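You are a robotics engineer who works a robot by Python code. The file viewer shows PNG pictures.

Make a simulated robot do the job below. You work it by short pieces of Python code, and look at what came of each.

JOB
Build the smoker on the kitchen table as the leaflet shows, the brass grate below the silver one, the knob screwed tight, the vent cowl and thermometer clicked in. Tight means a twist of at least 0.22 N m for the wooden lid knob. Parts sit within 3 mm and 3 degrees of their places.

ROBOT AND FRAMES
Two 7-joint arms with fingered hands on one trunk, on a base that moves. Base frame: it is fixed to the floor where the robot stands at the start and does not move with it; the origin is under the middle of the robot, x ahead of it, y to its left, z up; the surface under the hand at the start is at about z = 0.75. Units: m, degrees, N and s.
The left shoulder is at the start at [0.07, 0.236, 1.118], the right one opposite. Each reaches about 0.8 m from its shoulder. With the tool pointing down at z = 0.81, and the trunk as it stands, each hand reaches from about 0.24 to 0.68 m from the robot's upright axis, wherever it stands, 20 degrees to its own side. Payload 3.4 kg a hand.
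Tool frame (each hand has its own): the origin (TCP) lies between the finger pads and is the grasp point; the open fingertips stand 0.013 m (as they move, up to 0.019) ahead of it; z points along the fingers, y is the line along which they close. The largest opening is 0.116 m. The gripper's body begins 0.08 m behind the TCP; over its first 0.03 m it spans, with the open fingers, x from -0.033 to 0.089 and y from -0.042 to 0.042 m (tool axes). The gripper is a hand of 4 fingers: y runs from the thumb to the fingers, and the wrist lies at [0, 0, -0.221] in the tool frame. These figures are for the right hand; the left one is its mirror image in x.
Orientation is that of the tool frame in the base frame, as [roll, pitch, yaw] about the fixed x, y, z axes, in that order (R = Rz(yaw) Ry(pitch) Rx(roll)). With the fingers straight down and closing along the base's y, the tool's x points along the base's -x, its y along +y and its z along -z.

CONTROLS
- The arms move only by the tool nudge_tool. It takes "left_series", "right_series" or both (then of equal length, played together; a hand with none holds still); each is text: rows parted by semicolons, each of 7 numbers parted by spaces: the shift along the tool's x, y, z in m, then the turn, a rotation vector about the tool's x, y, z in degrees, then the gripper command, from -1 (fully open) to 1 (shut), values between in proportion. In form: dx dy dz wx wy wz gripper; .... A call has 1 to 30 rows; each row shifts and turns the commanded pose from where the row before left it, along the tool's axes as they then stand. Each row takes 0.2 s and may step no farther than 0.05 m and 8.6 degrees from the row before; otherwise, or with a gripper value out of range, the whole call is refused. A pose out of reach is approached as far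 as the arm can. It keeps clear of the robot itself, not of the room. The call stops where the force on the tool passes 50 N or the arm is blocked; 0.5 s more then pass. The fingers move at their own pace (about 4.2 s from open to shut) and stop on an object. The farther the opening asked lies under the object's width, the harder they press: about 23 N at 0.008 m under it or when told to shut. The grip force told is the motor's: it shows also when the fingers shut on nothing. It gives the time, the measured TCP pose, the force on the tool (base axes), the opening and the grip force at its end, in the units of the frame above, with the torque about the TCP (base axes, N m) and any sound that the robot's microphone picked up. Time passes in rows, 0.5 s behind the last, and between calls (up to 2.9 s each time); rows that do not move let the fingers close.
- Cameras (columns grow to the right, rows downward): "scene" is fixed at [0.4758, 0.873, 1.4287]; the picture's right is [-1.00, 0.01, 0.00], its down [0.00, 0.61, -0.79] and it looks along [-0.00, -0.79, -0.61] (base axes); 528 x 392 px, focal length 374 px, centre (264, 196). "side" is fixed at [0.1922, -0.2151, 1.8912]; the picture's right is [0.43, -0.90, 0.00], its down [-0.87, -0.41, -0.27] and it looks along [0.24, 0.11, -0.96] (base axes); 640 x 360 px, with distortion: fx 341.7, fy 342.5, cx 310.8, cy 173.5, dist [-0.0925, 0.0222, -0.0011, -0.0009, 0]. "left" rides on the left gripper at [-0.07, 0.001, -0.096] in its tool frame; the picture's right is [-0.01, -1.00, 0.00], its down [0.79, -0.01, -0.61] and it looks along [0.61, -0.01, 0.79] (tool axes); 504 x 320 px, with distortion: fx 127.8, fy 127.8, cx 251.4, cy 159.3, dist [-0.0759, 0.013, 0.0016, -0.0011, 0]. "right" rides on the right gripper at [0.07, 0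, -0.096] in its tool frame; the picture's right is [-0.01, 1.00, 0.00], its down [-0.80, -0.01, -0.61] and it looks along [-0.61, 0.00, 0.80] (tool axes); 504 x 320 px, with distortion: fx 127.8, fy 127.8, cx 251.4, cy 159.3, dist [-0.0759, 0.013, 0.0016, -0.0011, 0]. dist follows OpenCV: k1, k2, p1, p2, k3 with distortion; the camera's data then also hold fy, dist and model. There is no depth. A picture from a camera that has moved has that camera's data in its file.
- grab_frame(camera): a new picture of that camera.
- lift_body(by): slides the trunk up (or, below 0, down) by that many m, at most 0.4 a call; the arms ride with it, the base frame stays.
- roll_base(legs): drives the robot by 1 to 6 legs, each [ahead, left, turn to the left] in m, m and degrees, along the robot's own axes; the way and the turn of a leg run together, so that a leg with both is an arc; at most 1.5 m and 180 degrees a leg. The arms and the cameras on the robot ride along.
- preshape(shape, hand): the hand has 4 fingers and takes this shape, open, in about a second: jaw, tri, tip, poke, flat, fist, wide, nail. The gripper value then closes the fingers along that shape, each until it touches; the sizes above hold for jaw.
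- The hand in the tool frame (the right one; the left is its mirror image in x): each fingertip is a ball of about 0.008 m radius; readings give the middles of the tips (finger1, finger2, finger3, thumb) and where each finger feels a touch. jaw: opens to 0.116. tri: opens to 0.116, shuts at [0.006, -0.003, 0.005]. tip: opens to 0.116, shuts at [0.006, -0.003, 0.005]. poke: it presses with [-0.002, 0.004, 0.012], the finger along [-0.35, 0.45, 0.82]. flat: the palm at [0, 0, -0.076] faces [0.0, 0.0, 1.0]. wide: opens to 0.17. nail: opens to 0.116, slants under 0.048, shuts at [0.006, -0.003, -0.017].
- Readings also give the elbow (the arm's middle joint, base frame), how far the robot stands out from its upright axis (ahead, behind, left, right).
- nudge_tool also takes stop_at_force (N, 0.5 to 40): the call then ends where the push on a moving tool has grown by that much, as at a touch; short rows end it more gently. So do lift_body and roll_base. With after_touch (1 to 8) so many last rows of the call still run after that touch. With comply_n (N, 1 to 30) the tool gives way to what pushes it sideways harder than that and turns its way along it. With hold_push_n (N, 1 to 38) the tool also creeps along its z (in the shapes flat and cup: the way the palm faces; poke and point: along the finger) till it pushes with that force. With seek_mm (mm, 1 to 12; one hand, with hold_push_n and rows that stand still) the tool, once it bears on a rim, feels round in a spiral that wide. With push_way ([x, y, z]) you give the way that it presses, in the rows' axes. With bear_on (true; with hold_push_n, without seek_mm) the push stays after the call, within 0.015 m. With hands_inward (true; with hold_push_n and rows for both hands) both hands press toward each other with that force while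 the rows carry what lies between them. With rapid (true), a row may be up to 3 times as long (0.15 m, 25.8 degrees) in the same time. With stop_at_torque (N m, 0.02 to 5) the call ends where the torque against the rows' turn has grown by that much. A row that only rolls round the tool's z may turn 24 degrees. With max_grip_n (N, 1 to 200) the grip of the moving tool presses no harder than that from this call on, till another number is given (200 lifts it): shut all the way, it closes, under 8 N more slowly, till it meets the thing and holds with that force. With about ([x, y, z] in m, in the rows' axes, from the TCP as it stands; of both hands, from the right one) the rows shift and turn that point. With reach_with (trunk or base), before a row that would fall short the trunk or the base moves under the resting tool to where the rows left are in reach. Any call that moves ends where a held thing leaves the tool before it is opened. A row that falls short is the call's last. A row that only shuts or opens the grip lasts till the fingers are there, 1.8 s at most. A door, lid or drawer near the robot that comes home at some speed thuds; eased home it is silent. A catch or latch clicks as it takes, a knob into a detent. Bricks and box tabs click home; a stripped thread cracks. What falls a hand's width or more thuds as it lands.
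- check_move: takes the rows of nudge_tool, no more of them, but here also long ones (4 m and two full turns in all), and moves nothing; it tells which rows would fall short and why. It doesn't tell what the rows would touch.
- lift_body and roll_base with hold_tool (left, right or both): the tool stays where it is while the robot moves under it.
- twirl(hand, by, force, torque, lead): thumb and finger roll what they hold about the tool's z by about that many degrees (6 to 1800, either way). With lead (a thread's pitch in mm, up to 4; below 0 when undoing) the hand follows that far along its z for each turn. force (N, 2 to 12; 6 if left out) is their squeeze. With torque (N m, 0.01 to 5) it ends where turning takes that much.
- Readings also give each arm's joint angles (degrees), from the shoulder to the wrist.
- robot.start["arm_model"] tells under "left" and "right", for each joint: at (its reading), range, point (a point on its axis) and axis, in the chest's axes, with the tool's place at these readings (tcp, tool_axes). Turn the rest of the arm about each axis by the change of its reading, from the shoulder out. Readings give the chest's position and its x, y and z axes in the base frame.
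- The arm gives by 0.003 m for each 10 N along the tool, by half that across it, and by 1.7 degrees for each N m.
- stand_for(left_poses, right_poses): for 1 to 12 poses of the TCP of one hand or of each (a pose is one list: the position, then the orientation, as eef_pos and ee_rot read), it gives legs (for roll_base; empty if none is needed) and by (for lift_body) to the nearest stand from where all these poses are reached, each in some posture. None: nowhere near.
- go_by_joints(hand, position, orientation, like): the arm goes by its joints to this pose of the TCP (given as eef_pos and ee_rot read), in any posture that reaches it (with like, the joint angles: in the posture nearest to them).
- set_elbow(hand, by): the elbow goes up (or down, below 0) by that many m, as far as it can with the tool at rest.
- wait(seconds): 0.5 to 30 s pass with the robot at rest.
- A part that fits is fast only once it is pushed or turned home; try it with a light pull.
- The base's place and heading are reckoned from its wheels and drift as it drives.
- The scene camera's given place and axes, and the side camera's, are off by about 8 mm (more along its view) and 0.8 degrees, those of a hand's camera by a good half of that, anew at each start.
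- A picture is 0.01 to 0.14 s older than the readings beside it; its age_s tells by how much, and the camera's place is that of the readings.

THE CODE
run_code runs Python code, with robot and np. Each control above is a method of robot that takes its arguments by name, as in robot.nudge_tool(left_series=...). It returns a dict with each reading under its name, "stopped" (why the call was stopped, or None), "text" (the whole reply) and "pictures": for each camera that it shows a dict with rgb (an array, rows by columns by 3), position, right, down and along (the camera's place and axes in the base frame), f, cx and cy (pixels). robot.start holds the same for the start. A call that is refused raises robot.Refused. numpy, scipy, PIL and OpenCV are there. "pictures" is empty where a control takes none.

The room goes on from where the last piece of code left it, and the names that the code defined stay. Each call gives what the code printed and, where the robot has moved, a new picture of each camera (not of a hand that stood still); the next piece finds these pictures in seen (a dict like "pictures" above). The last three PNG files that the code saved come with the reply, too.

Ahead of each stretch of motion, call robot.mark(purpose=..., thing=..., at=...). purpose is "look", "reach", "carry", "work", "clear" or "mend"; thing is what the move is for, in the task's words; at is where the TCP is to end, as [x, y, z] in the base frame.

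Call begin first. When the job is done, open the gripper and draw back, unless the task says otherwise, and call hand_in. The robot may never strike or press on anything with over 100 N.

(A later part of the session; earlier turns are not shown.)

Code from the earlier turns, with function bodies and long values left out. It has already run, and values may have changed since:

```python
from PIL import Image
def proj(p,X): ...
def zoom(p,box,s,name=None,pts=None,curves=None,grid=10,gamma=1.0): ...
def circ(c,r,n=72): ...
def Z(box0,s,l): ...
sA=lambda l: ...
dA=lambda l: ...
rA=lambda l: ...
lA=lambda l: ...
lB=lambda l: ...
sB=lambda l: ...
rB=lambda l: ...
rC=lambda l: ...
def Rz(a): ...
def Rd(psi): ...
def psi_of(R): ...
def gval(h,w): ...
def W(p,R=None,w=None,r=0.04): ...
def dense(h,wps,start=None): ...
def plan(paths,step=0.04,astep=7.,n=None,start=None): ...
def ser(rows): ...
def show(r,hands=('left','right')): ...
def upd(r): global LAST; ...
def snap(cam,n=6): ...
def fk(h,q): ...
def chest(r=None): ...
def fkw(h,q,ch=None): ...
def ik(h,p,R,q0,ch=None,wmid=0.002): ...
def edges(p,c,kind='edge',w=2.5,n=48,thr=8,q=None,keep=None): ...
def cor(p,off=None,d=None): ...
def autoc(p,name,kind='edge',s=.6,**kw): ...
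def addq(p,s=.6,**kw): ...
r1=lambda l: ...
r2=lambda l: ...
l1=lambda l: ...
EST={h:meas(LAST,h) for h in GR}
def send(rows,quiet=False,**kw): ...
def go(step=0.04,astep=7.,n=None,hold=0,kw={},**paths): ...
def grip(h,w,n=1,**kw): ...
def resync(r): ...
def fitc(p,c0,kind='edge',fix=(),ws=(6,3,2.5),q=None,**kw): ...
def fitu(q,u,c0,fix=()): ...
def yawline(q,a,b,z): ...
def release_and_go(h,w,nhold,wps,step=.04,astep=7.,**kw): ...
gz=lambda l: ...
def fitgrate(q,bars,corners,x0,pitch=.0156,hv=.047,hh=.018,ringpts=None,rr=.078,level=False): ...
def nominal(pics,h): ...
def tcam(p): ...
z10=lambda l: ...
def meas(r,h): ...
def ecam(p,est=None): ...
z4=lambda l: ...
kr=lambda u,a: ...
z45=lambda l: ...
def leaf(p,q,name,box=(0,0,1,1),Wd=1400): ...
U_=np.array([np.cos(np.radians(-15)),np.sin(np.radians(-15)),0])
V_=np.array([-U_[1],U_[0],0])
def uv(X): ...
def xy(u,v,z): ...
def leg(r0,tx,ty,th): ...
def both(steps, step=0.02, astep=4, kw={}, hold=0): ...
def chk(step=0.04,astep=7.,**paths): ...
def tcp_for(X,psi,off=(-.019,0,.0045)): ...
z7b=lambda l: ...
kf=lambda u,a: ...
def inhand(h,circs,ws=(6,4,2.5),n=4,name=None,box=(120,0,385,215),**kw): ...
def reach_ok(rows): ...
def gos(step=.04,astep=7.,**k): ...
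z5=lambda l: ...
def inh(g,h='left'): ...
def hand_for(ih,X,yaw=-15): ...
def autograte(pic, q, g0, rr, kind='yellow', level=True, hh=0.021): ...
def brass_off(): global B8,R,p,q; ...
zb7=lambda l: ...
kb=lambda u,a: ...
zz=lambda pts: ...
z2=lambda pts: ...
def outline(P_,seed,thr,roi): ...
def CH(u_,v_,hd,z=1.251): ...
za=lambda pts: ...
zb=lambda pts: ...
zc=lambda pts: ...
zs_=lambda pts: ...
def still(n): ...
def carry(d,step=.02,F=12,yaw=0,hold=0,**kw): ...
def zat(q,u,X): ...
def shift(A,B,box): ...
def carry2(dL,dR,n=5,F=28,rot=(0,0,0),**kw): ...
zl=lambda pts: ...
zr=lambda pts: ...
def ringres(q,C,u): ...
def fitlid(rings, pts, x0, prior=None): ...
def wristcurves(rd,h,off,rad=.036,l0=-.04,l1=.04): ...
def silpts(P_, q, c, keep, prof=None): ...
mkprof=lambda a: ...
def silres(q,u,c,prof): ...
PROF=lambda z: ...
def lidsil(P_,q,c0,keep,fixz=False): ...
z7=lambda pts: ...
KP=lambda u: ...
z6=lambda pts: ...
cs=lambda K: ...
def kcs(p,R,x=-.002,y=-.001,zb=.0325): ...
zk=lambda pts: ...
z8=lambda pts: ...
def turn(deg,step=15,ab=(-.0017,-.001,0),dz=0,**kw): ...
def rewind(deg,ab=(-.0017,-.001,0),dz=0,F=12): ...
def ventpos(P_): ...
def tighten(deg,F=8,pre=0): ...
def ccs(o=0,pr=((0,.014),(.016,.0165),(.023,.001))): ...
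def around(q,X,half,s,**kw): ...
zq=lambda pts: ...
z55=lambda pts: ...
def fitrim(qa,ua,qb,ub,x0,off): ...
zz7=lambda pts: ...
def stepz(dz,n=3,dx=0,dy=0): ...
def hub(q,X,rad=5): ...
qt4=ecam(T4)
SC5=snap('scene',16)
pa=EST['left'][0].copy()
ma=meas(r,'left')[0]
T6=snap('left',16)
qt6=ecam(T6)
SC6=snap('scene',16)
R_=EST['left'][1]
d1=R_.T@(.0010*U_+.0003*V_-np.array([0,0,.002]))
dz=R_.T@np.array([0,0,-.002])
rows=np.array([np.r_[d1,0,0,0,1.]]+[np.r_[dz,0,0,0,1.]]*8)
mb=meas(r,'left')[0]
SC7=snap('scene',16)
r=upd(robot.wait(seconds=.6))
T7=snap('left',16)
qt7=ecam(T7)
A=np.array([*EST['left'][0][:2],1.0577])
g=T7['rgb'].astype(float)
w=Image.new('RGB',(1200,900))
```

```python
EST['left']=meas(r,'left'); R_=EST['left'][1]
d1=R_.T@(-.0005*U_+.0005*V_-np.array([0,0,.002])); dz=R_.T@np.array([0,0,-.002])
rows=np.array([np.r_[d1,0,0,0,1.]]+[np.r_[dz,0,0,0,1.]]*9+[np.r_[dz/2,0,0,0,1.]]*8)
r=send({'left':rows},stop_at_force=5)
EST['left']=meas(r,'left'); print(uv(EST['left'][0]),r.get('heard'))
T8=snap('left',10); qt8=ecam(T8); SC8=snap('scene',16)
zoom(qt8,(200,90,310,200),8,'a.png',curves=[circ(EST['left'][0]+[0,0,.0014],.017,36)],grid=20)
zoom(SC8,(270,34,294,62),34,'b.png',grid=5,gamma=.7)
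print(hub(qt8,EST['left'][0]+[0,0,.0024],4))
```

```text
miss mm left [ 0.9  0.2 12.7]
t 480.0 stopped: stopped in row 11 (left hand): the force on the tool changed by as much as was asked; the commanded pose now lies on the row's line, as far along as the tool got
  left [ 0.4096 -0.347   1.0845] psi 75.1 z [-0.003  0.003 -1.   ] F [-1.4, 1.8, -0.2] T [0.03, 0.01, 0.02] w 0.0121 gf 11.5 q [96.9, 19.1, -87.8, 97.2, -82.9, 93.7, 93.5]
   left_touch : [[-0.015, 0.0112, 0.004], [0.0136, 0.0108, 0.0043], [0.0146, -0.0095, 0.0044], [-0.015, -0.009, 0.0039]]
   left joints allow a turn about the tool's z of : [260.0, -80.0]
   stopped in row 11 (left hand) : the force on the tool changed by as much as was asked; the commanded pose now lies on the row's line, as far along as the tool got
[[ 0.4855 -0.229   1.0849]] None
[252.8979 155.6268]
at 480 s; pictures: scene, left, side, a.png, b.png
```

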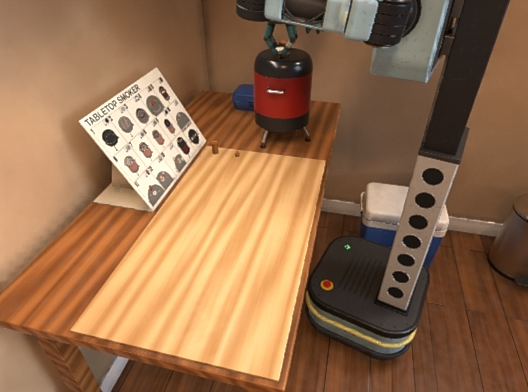

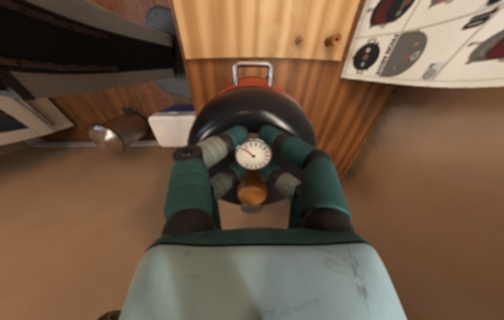

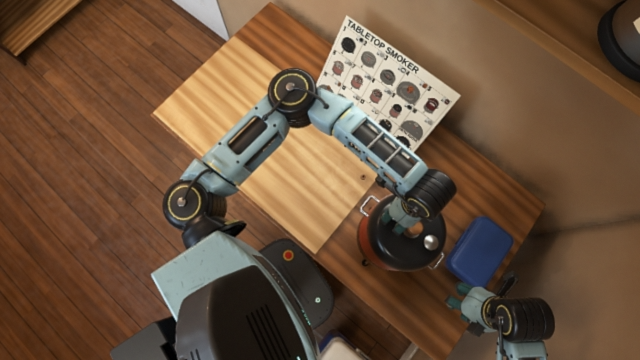

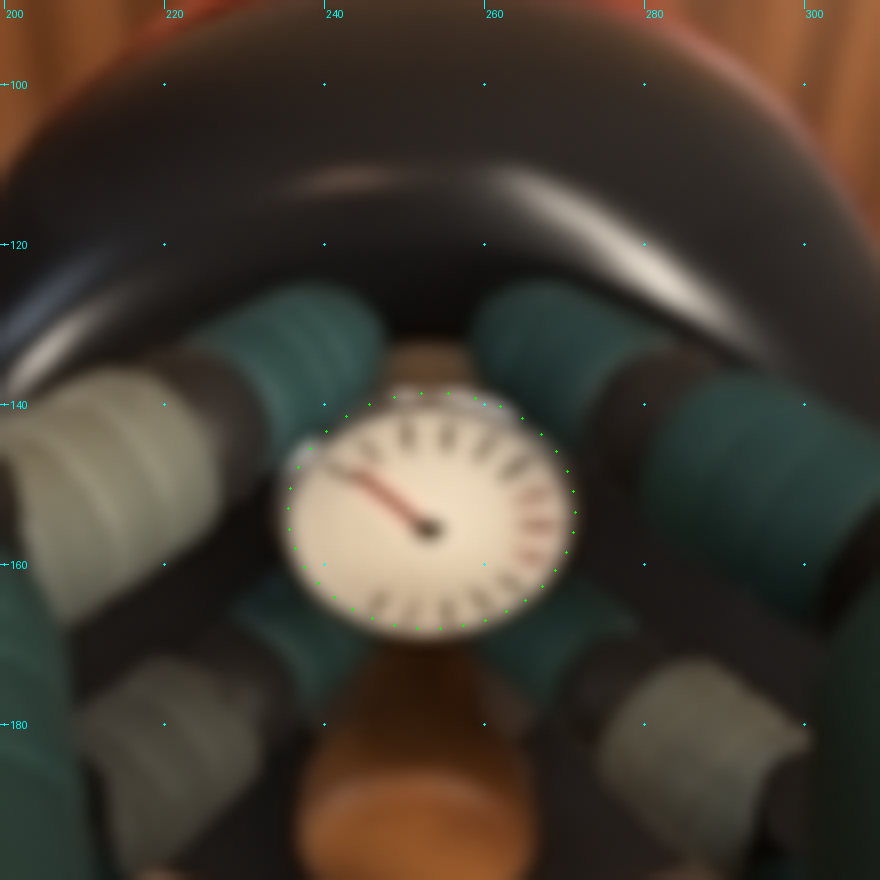

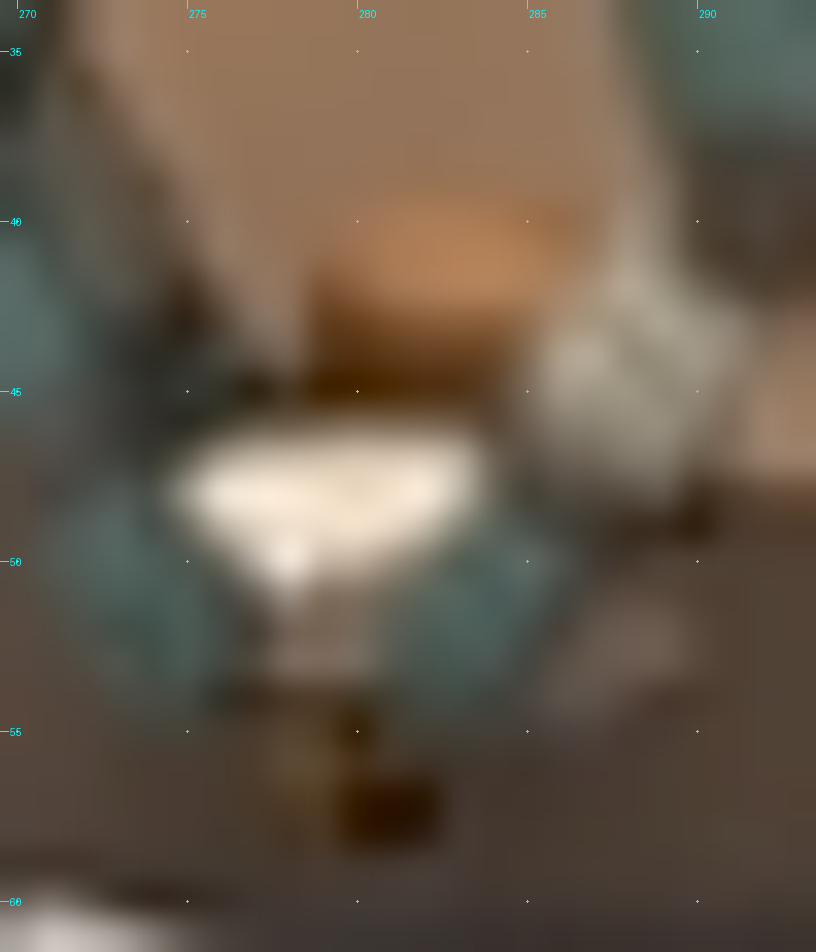

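```python
R_=EST['left'][1]
d1=R_.T@(-.0009*U_+.0006*V_)
r=stepz(-.0005,4,d1[0],d1[1]); print(uv(EST['left'][0]),r.get('left_touch'))
```

```text
z 1.0849 mean F [0.46, -0.02, 1.37] F [0.4, -0.6, 1.9] T [0.02, -0.03, 0.01] None None
[[ 0.4846 -0.2289  1.0849]] [[-0.0148, 0.0113, 0.0038], [0.0138, 0.0106, 0.004], [0.0141, -0.0092, 0.0041], [-0.0156, -0.009, 0.0046]]
at 482 s; pictures: scene, side
```

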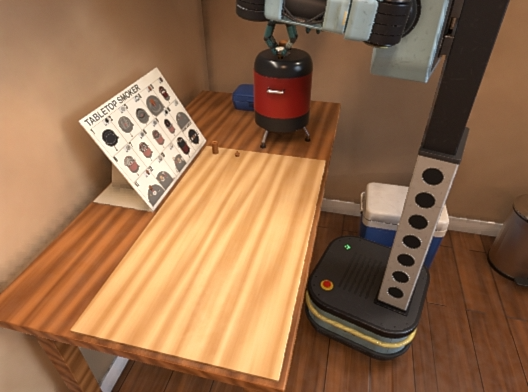

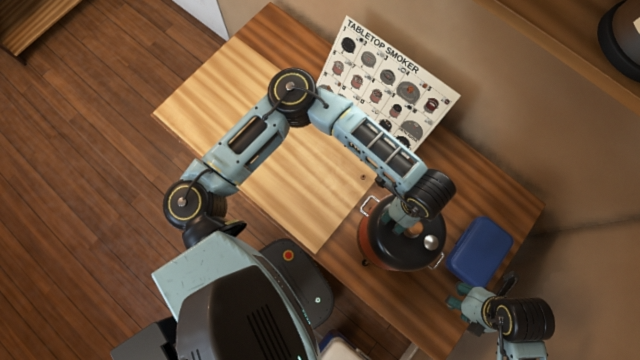

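```python
robot.mark(purpose='work',thing='thermometer',at=list(xy(.4846,-.229,1.076)))
r=send({'left':np.tile([0,0,0,0,0,0,1.],(8,1))},hold_push_n=7)
EST['left']=meas(r,'left'); print(uv(EST['left'][0]),r.get('heard'))
T9=snap('left',10); qt9=ecam(T9); SC9=snap('scene',16)
zoom(qt9,(200,90,310,200),8,'a.png',curves=[circ(EST['left'][0]+[0,0,.0014],.017,36)],grid=20)
zoom(SC9,(270,34,294,62),34,'b.png',grid=5,gamma=.7)
print(hub(qt9,EST['left'][0]+[0,0,.0024],4))
```

```text
miss mm left [ 0.5 -0.2 -1. ]
t 483.9 stopped: None
  left [ 0.4097 -0.3465  1.0837] psi 75.1 z [-0.001  0.002 -1.   ] F [0.0, 1.2, 5.8] T [0.02, -0.03, 0.01] w 0.0121 gf 11.9 q [96.8, 19.2, -87.8, 97.3, -83.1, 93.5, 93.5]
   left_mean force : [0.73, 0.45, 5.38]
   left_touch : [[-0.0149, 0.0111, 0.0042], [0.0148, 0.0104, 0.0046], [0.0148, -0.0091, 0.0031], [-0.0161, -0.0084, 0.0041]]
   right_mean force : [0.16, 0.12, -0.18]
   left joints allow a turn about the tool's z of : [260.0, -80.0]
[[ 0.4851 -0.229   1.0839]] None
[253.0037 155.9004]
at 484 s; pictures: scene, side, a.png, b.png
```

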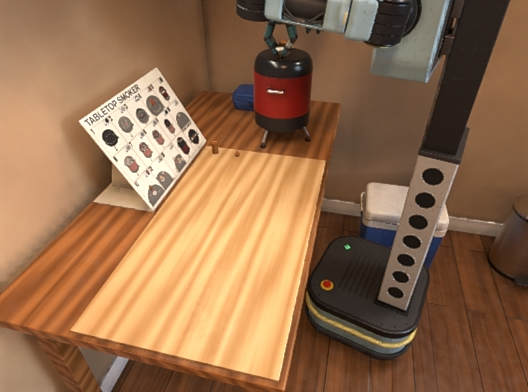

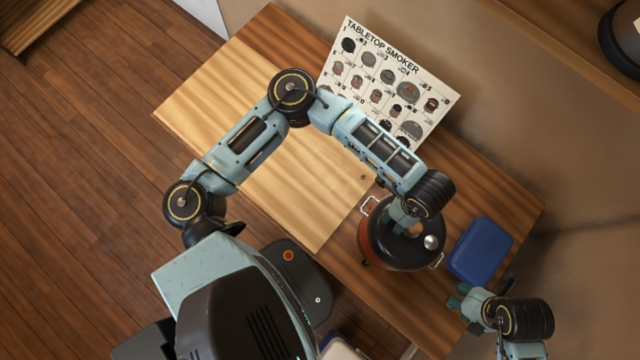

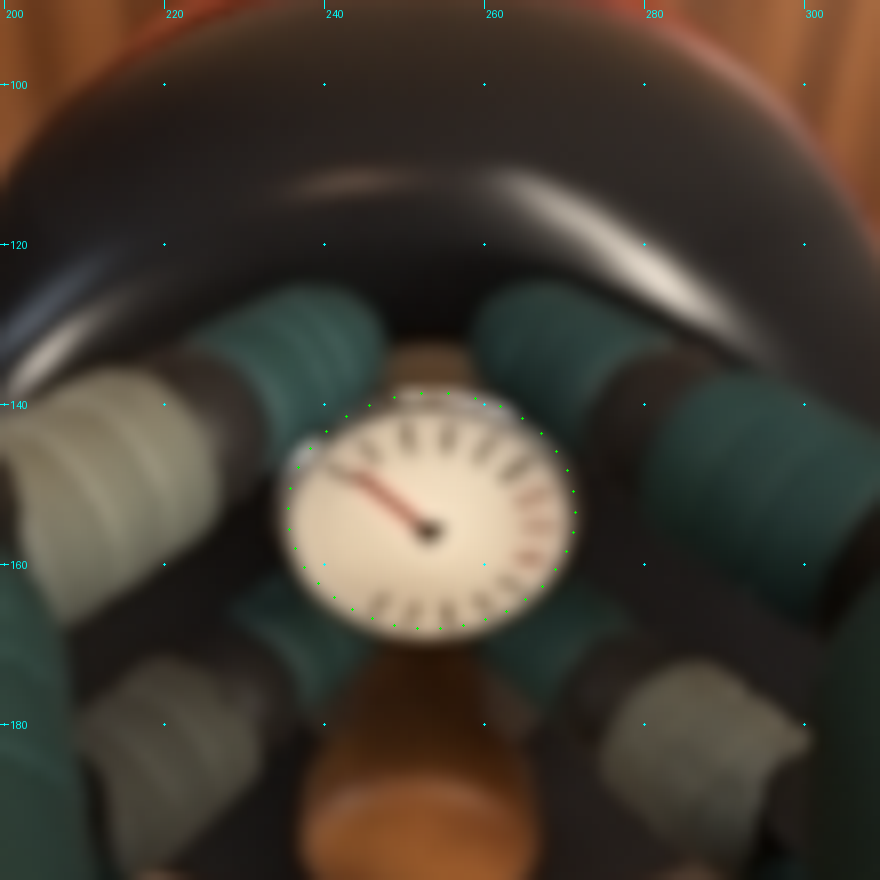

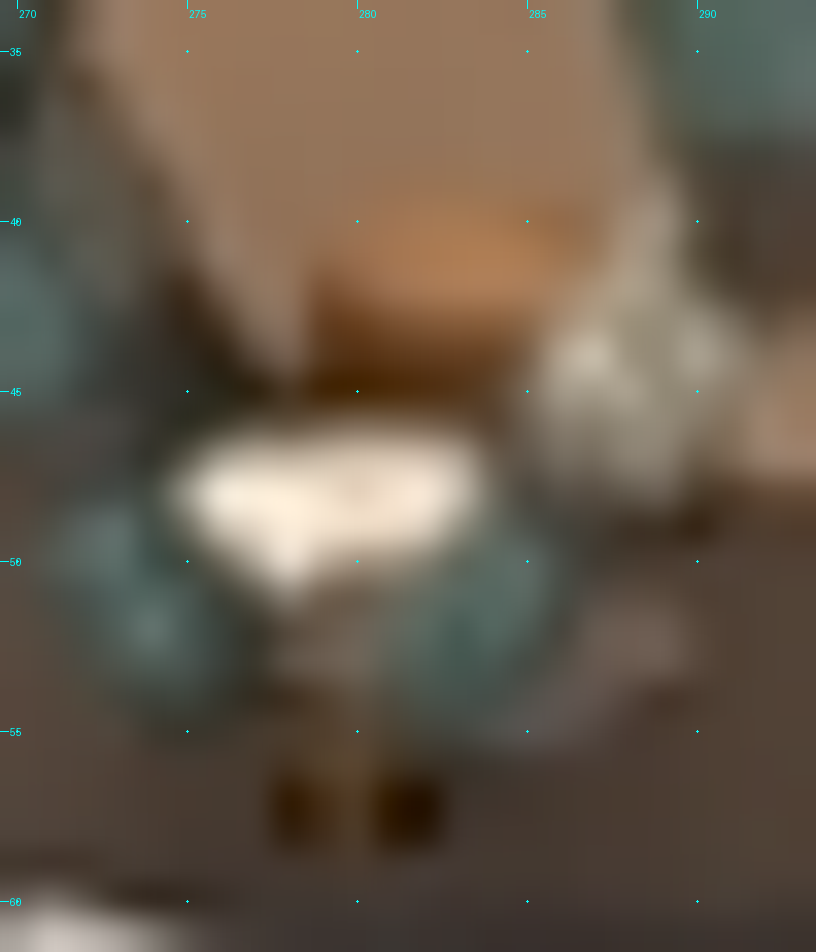

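```python
ims=[]
for nm in ['qw1','qw2','qw3','qw4','qk1','qk2','qt1','qt4','qt5']:
    q=globals()[nm]; ims.append(Image.fromarray(q['rgb']))
w=Image.new('RGB',(504*3,320*3))
for i,m in enumerate(ims): w.paste(m,(504*(i%3),320*(i//3)))
w.save('a.png')
H0=xy(.681,-.0975,.7585)
w=Image.new('RGB',(1500,750))
w.paste(zoom(qt4,(237,104,267,134),25,None,curves=[circ(H0,.010,24),circ(H0+[0,0,.04],.010,24)],grid=10),(0,0))
x,y=proj(qt9,H0+[0,0,.02])[0].astype(int)
w.paste(zoom(qt9,(x-15,y-15,x+15,y+15),25,None,curves=[circ(H0,.010,24),circ(H0+[0,0,.04],.010,24)],grid=10),(750,0)); w.save('b.png')
w=Image.new('RGB',(1600,800))
for i,S_ in enumerate([SC5,SC6,SC7,SC9]): w.paste(zoom(S_,(272,30,288,62),25,None,grid=0,gamma=.6),(400*i,0))
w.save('c.png')
```

```text
at 484 s; pictures: a.png, b.png, c.png
```

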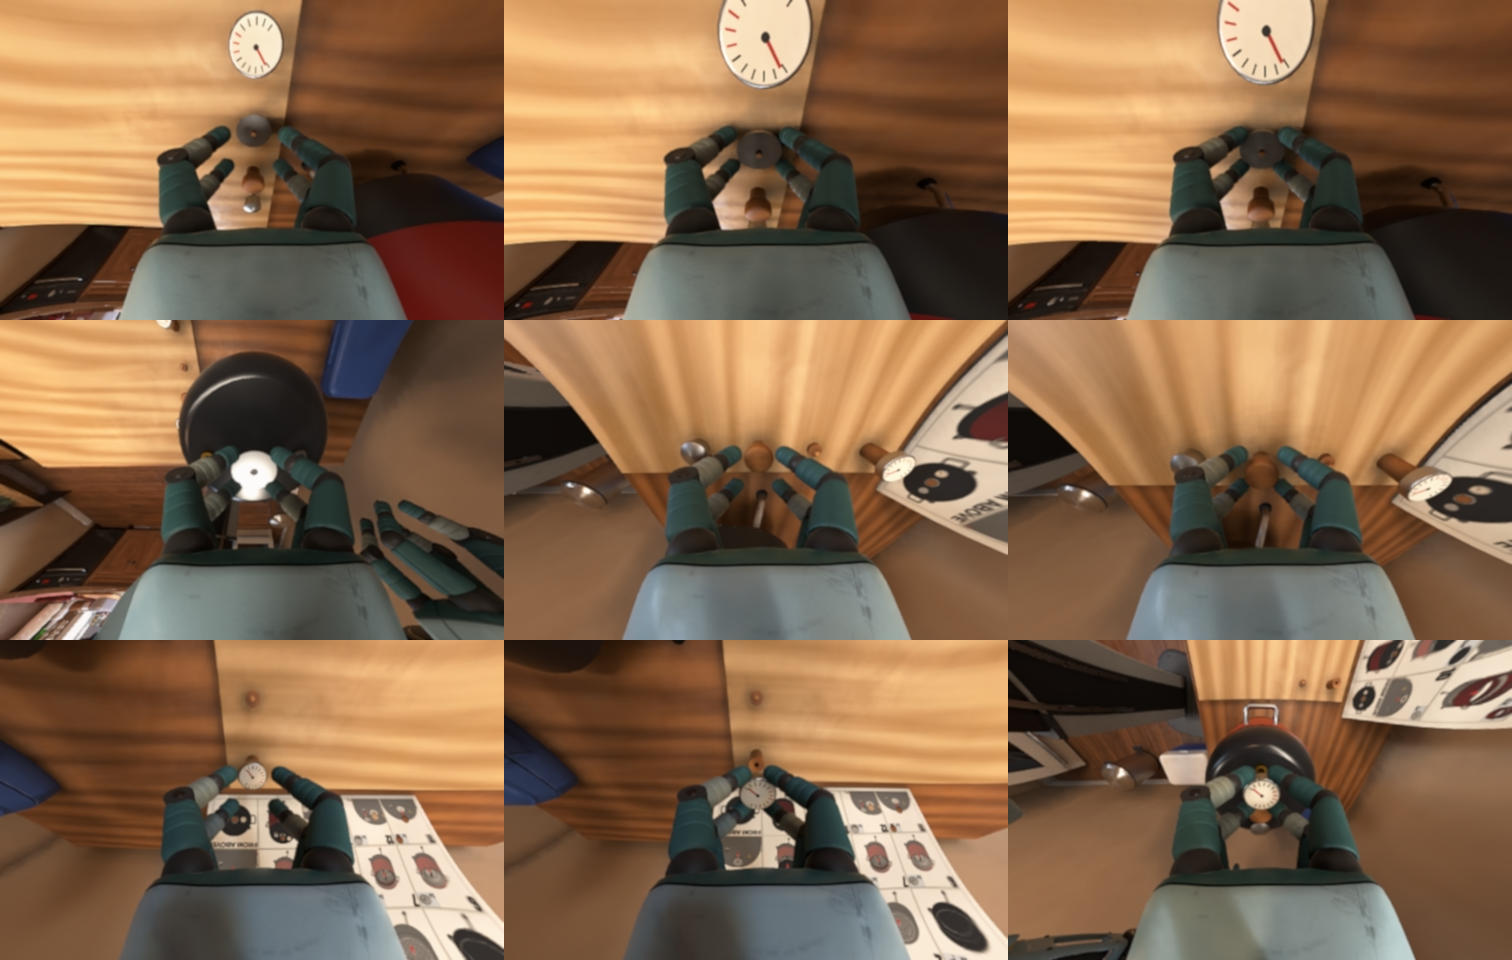

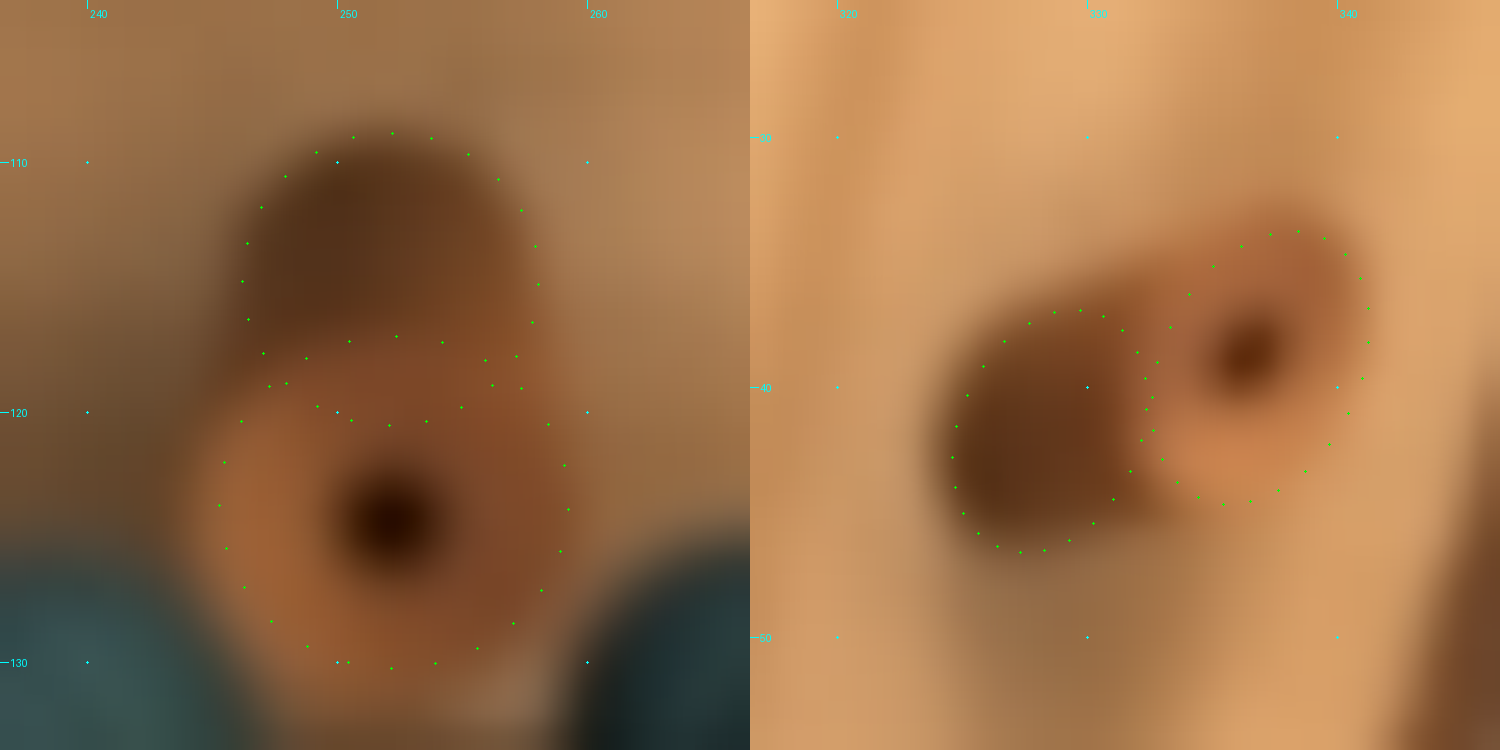

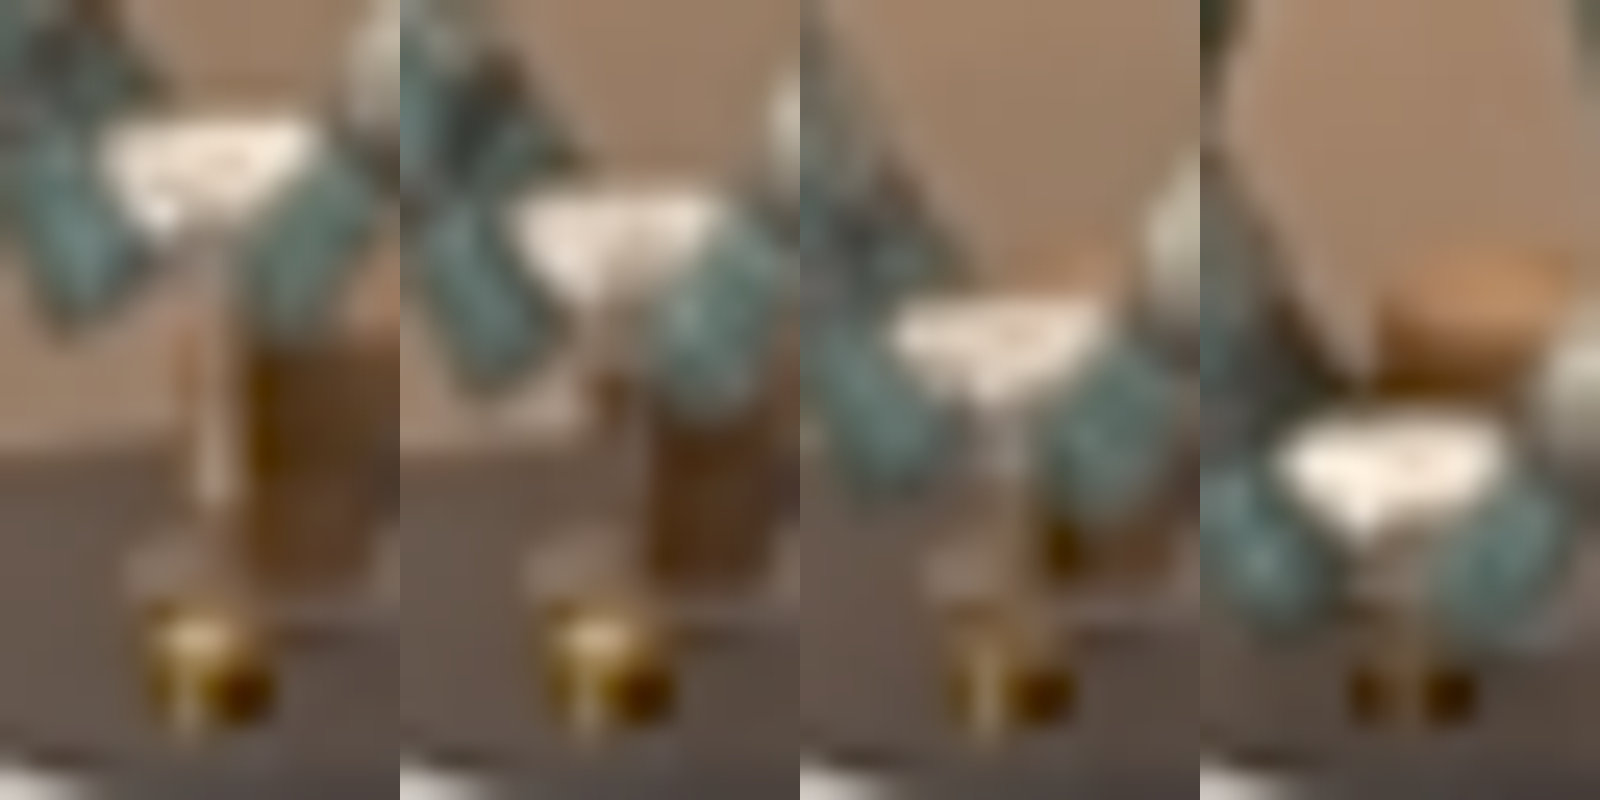

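```python
print([(n,globals()[n]['rd']['left_eef_pos'][2],globals()[n]['rd'].get('left_mean force'),globals()[n]['rd'].get('heard')) for n in ['C5','C6','C7','C8','C9','C10','C11']])
r=send({'left':np.tile([0,0,0,0,0,0,1.],(7,1))},hold_push_n=10,max_grip_n=15)
EST['left']=meas(r,'left'); print(uv(EST['left'][0]),r.get('heard'))
T10=snap('left',10); qt10=ecam(T10); SC10=snap('scene',16)
zoom(qt10,(200,90,310,200),8,'a.png',curves=[circ(EST['left'][0]+[0,0,.0014],.017,36)],grid=20)
zoom(SC10,(270,34,294,62),34,'b.png',grid=5,gamma=.7)
print(hub(qt10,EST['left'][0]+[0,0,.0024],4))
```

```text
[('C5', 1.0875, None, None), ('C6', 1.0739, None, None), ('C7', 1.0899, [0.11, -0.21, -0.3], None), ('C8', 1.072, None, None), ('C9', 1.0937, None, None), ('C10', 1.0942, None, 'snap'), ('C11', 1.0933, [-0.2, -0.04, -0.28], None)]
  miss mm left [-0.1  0.4 -3. ]
t 485.9 stopped: None
  left [ 0.4096 -0.3465  1.0812] psi 75.1 z [-0.001  0.002 -1.   ] F [0.6, 0.5, 6.2] T [0.03, 0.0, -0.02] w 0.0133 gf 15.1 q [96.5, 19.3, -88.1, 97.5, -83.4, 93.2, 93.6]
   left_mean force : [0.5, 1.04, 6.32]
   left_touch : [[-0.0149, 0.0098, 0.0037], [0.0147, 0.0107, 0.0041], [0.0146, -0.0093, 0.0035], [-0.0149, -0.0093, 0.0045]]
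   right_mean force : [-0.1, 0.15, 0.19]
   left joints allow a turn about the tool's z of : [260.0, -80.0]
[[ 0.4849 -0.2286  1.0809]] None
[252.986  156.1088]
at 486 s; pictures: scene, left, side, a.png, b.png
```

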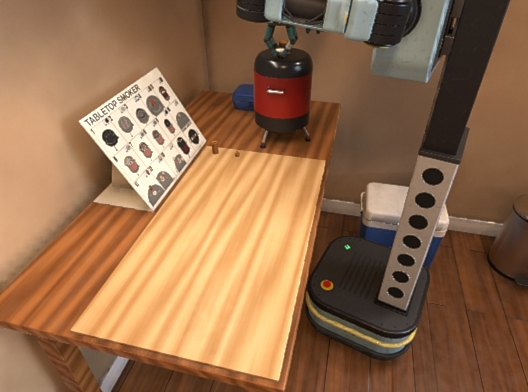

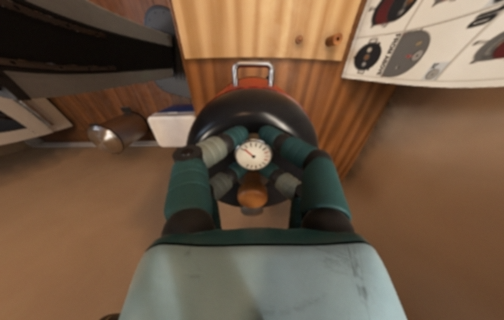

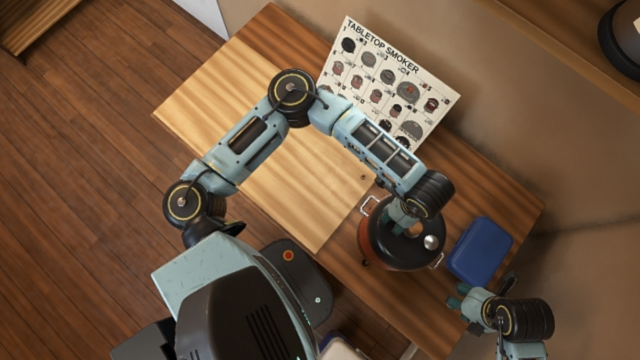

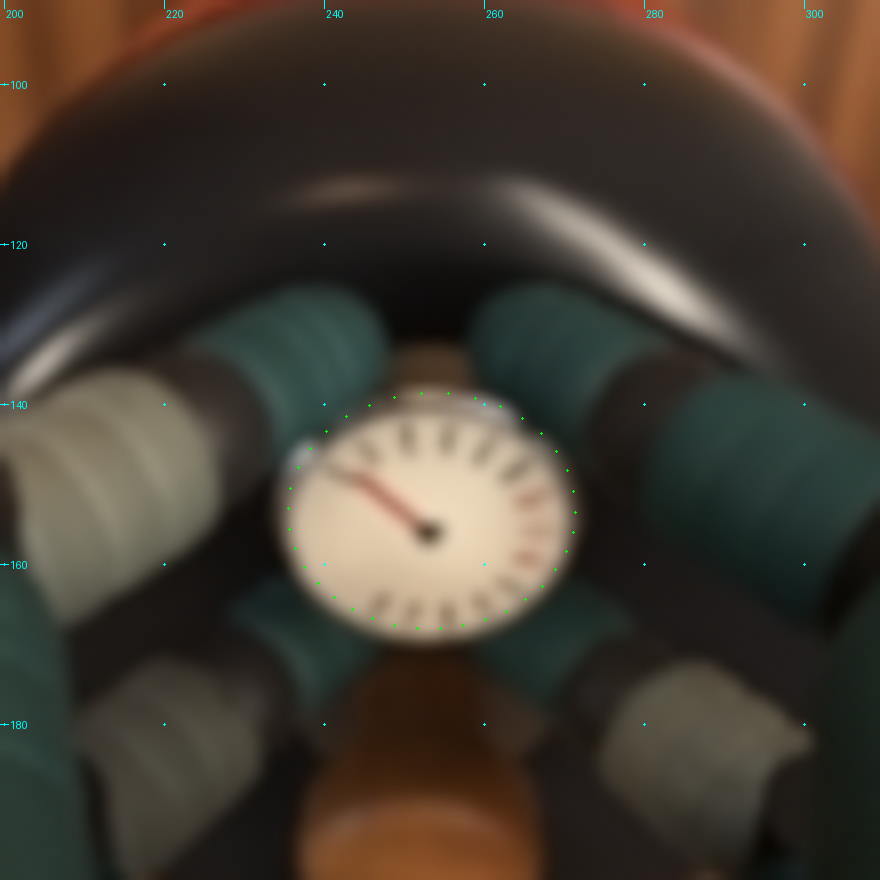

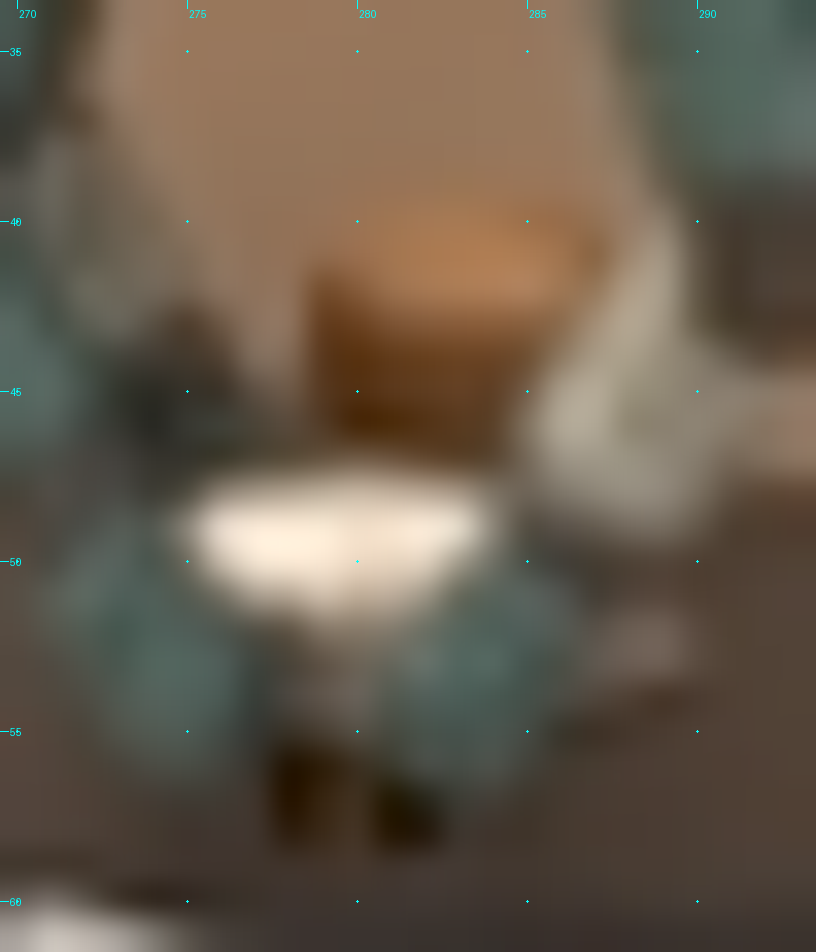

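```python
r=send({'left':np.tile([0,0,0,0,0,0,1.],(12,1))},hold_push_n=10)
EST['left']=meas(r,'left'); print(uv(EST['left'][0]),r.get('heard'))
T11=snap('left',10); qt11=ecam(T11); SC11=snap('scene',16)
zoom(qt11,(200,90,310,200),8,'a.png',curves=[circ(EST['left'][0]+[0,0,.0014],.017,36)],grid=20)
zoom(SC11,(270,34,294,62),34,'b.png',grid=5,gamma=.7)
print(hub(qt11,EST['left'][0]+[0,0,.0024],4))
```

```text
miss mm left [ 0.2  0.2 -7.4]
t 489.0 stopped: None
  left [ 0.4095 -0.3456  1.0726] psi 75.1 z [ 0.     0.002 -1.   ] F [0.3, 0.7, 7.2] T [0.01, 0.01, -0.02] w 0.0133 gf 15.3 q [95.8, 19.4, -88.7, 97.7, -84.2, 92.5, 93.6]
   left_mean force : [0.59, 0.81, 6.1]
   left_touch : [[-0.0158, 0.0113, 0.0039], [0.0158, 0.0094, 0.0034], [0.0149, -0.0087, 0.0044], [-0.0148, -0.0092, 0.0042]]
   right_mean force : [0.06, 0.17, 0.07]
   left joints allow a turn about the tool's z of : [260.0, -80.0]
   heard : snap
[[ 0.485  -0.2284  1.0735]] snap
[252.9864 156.1327]
at 489 s; pictures: scene, left, side, a.png, b.png
```

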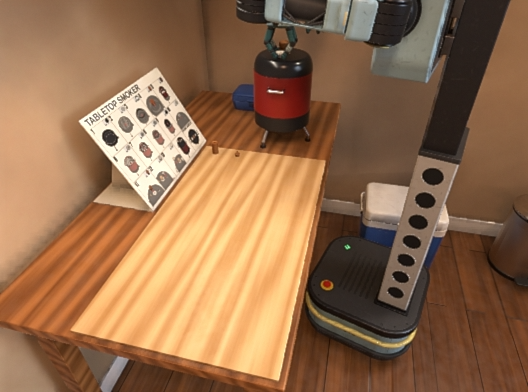

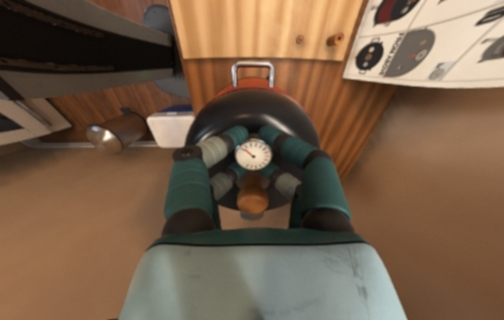

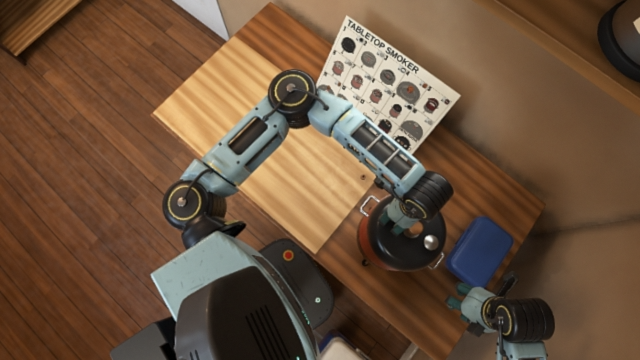

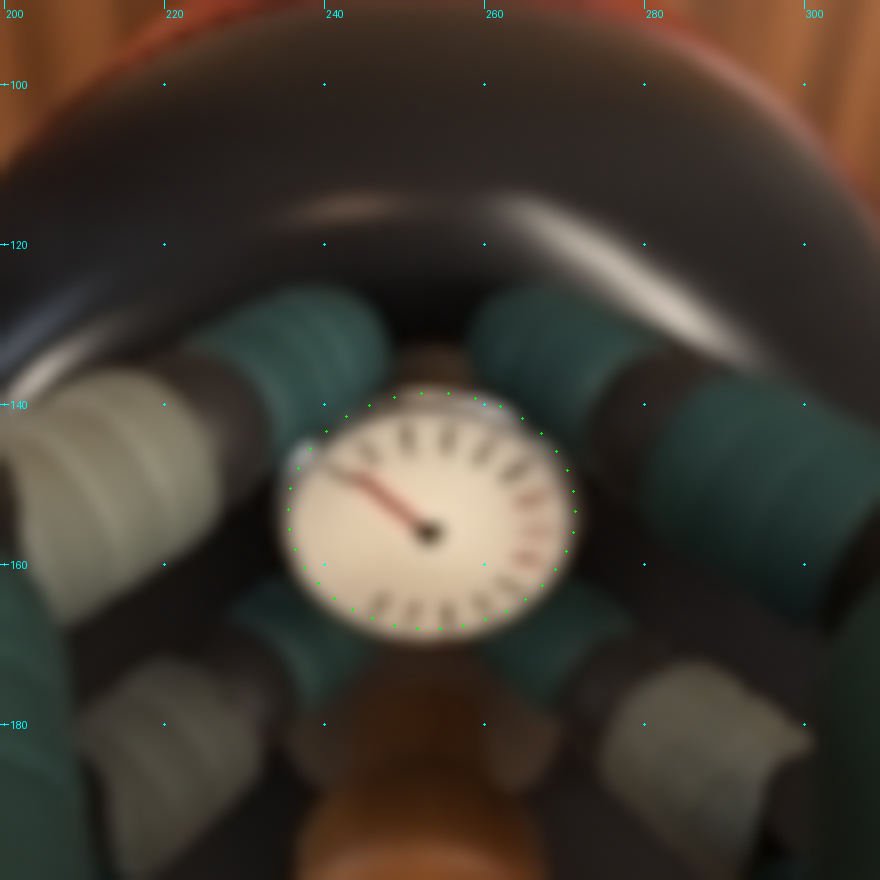

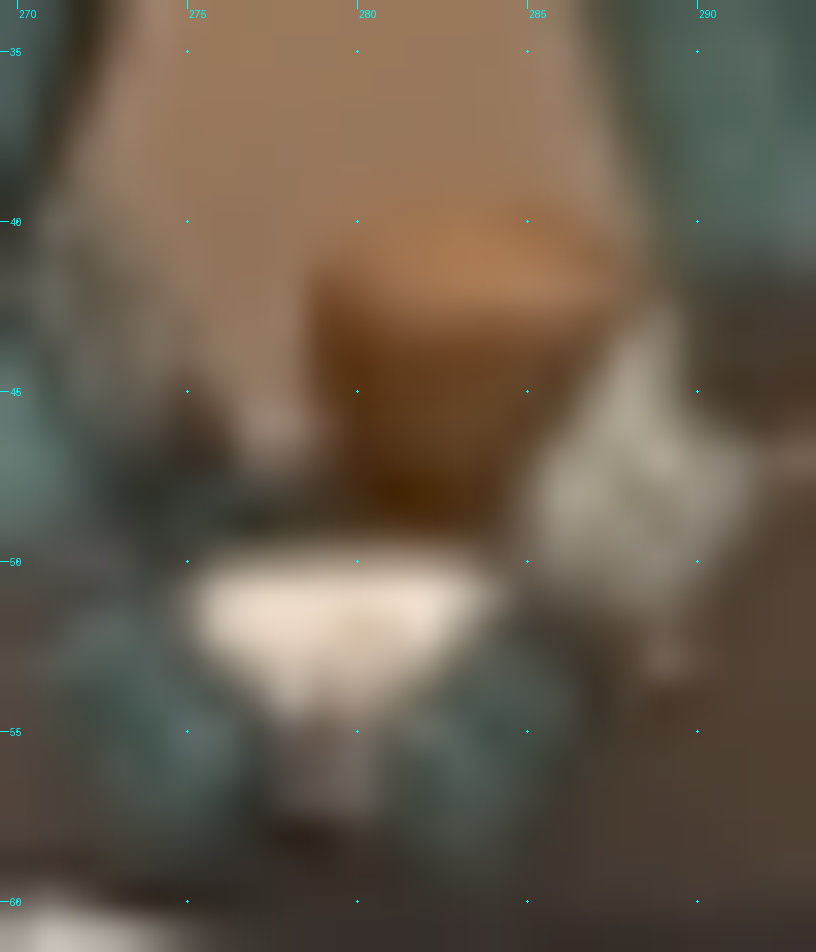

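```python
r=send({'left':np.tile([0,0,0,0,0,0,1.],(6,1))},hold_push_n=9)
EST['left']=meas(r,'left'); print(uv(EST['left'][0]),r.get('heard'))
T12=snap('left',10); qt12=ecam(T12); print(hub(qt12,EST['left'][0]+[0,0,.0024],4))
```

```text
miss mm left [-0.1  0.1 -0. ]
t 490.9 stopped: None
  left [ 0.4094 -0.3455  1.0726] psi 75.2 z [ 0.     0.002 -1.   ] F [1.3, 1.3, 8.3] T [-0.03, -0.01, -0.03] w 0.0133 gf 14.7 q [95.8, 19.4, -88.7, 97.8, -84.2, 92.5, 93.8]
   left_mean force : [0.48, 1.03, 8.08]
   left_touch : [[-0.0154, 0.0107, 0.0039], [0.0151, 0.0099, 0.0041], [0.0154, -0.0097, 0.003], [-0.0153, -0.0081, 0.0035]]
   right_mean force : [-0.07, 0.06, 0.24]
   left joints allow a turn about the tool's z of : [260.0, -80.0]
[[ 0.4849 -0.2283  1.0734]] None
[253.0575 156.1218]
at 491 s; pictures: scene, side
```

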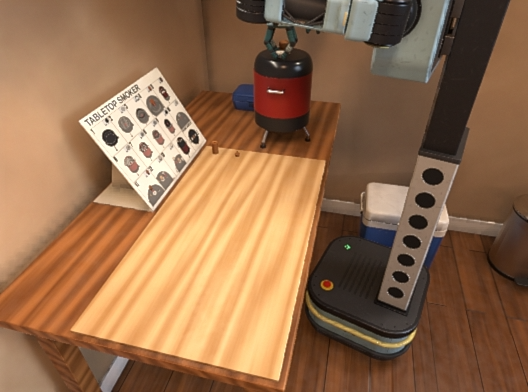

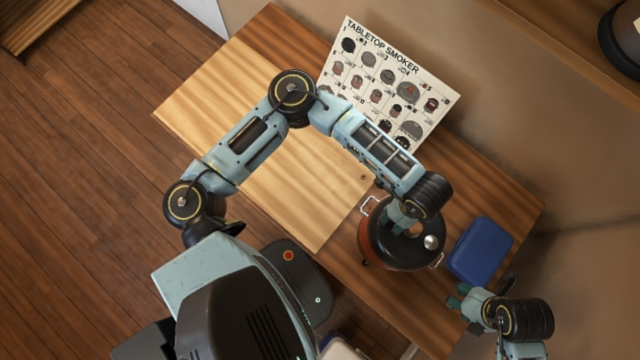

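```python
r=stepz(.0008,2)
for i in range(7):
    f=r['left_mean force'][2]
    if f<-.7 or r.get('heard'): break
    r=stepz(.0008 if f>3.5 else .0004,2)
```

```text
z 1.0736 mean F [-0.49, 0.86, 5.5] F [-0.5, 0.9, 5.4] T [0.02, 0.0, 0.0] None None
z 1.0736 mean F [-0.73, 0.86, 5.55] F [-2.1, 1.7, 4.8] T [0.02, 0.01, -0.01] None None
z 1.0737 mean F [0.46, 1.15, 3.81] F [-0.3, 0.2, 3.9] T [-0.01, 0.01, 0.0] None None
z 1.0739 mean F [-0.41, 1.06, 2.07] F [-1.0, 0.7, 2.5] T [0.03, -0.01, 0.0] None None
z 1.0739 mean F [-1.21, 1.45, 1.6] F [-0.8, 1.4, 1.0] T [-0.01, 0.02, -0.03] None None
z 1.0738 mean F [0.39, -0.74, 1.72] F [1.6, -1.2, 1.5] T [-0.03, -0.07, 0.02] None None
z 1.0741 mean F [-0.42, 1.02, -0.52] F [-1.4, 1.5, -0.8] T [0.01, -0.01, 0.02] None None
z 1.0742 mean F [-0.99, 1.13, -0.52] F [-0.5, 1.2, -0.2] T [-0.02, -0.03, 0.03] None None
at 501 s; pictures: scene, side
```

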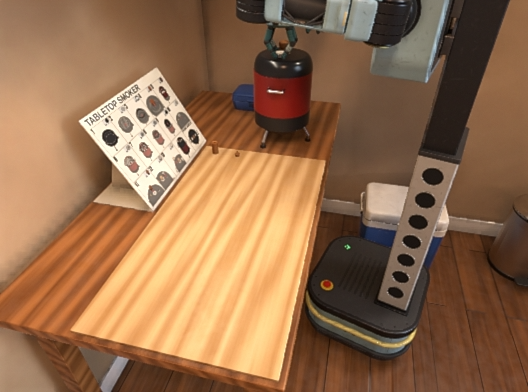

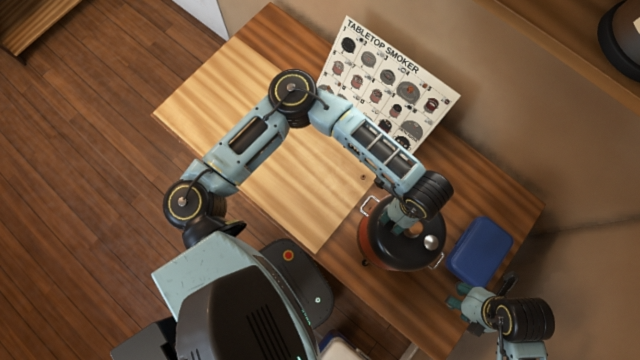

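```python
r=stepz(.0004,4)
```

```text
z 1.0745 mean F [-0.01, 0.81, 1.25] F [-0.1, 1.6, 1.9] T [0.01, 0.0, 0.01] None None
at 502 s; pictures: scene, side
```

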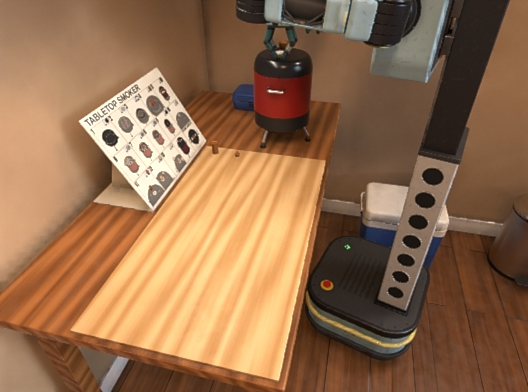

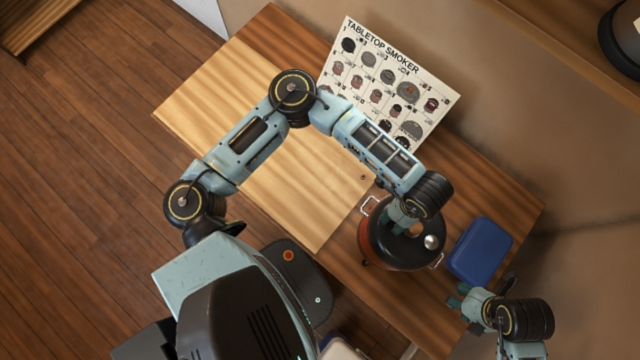

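```python
r=stepz(.0007,3)
```

```text
z 1.0746 mean F [0.63, 1.2, -0.97] F [0.6, 1.1, -1.5] T [-0.01, -0.02, 0.03] None None
at 504 s; pictures: scene, side
```

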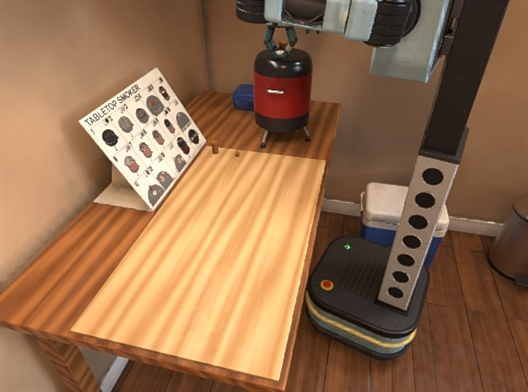

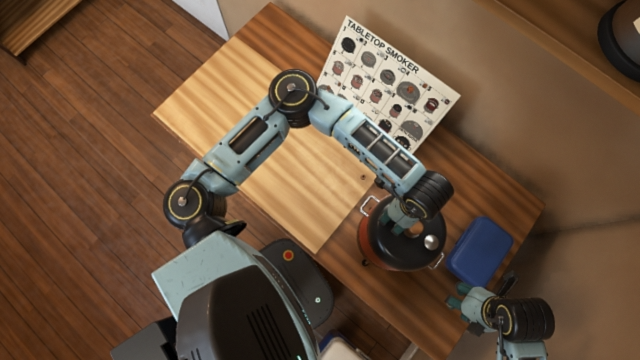

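```python
robot.mark(purpose='clear',thing='thermometer',at=list(xy(.45,-.10,1.16)))
r=grip('left',.038,3)
print(r['left_fingertips'],r.get('left_touch'),r.get('heard'))
EST['left']=meas(r,'left')
T13=snap('left',10); qt13=ecam(T13)
zoom(qt13,(200,100,310,230),7,'a.png',grid=20)
```

```text
miss mm left [-0.3 -0.5  0.4]
t 505.9 stopped: None
  left [ 0.4095 -0.3472  1.0749] psi 75.2 z [-0.001  0.002 -1.   ] F [0.1, -0.9, -1.0] T [-0.02, -0.03, -0.01] w 0.0391 gf 0.0 q [96.0, 19.3, -88.5, 97.7, -84.0, 92.6, 93.7]
   left_mean force : [0.18, 0.41, -0.19]
   right_mean force : [-0.05, 0.01, -0.15]
   left joints allow a turn about the tool's z of : [260.0, -80.0]
[[-0.0192, 0.0265, 0.0048], [0.0189, 0.0271, 0.0038], [0.0186, -0.0271, 0.0042], [-0.019, -0.0271, 0.0039]] None None
at 506 s; pictures: scene, left, side, a.png
```

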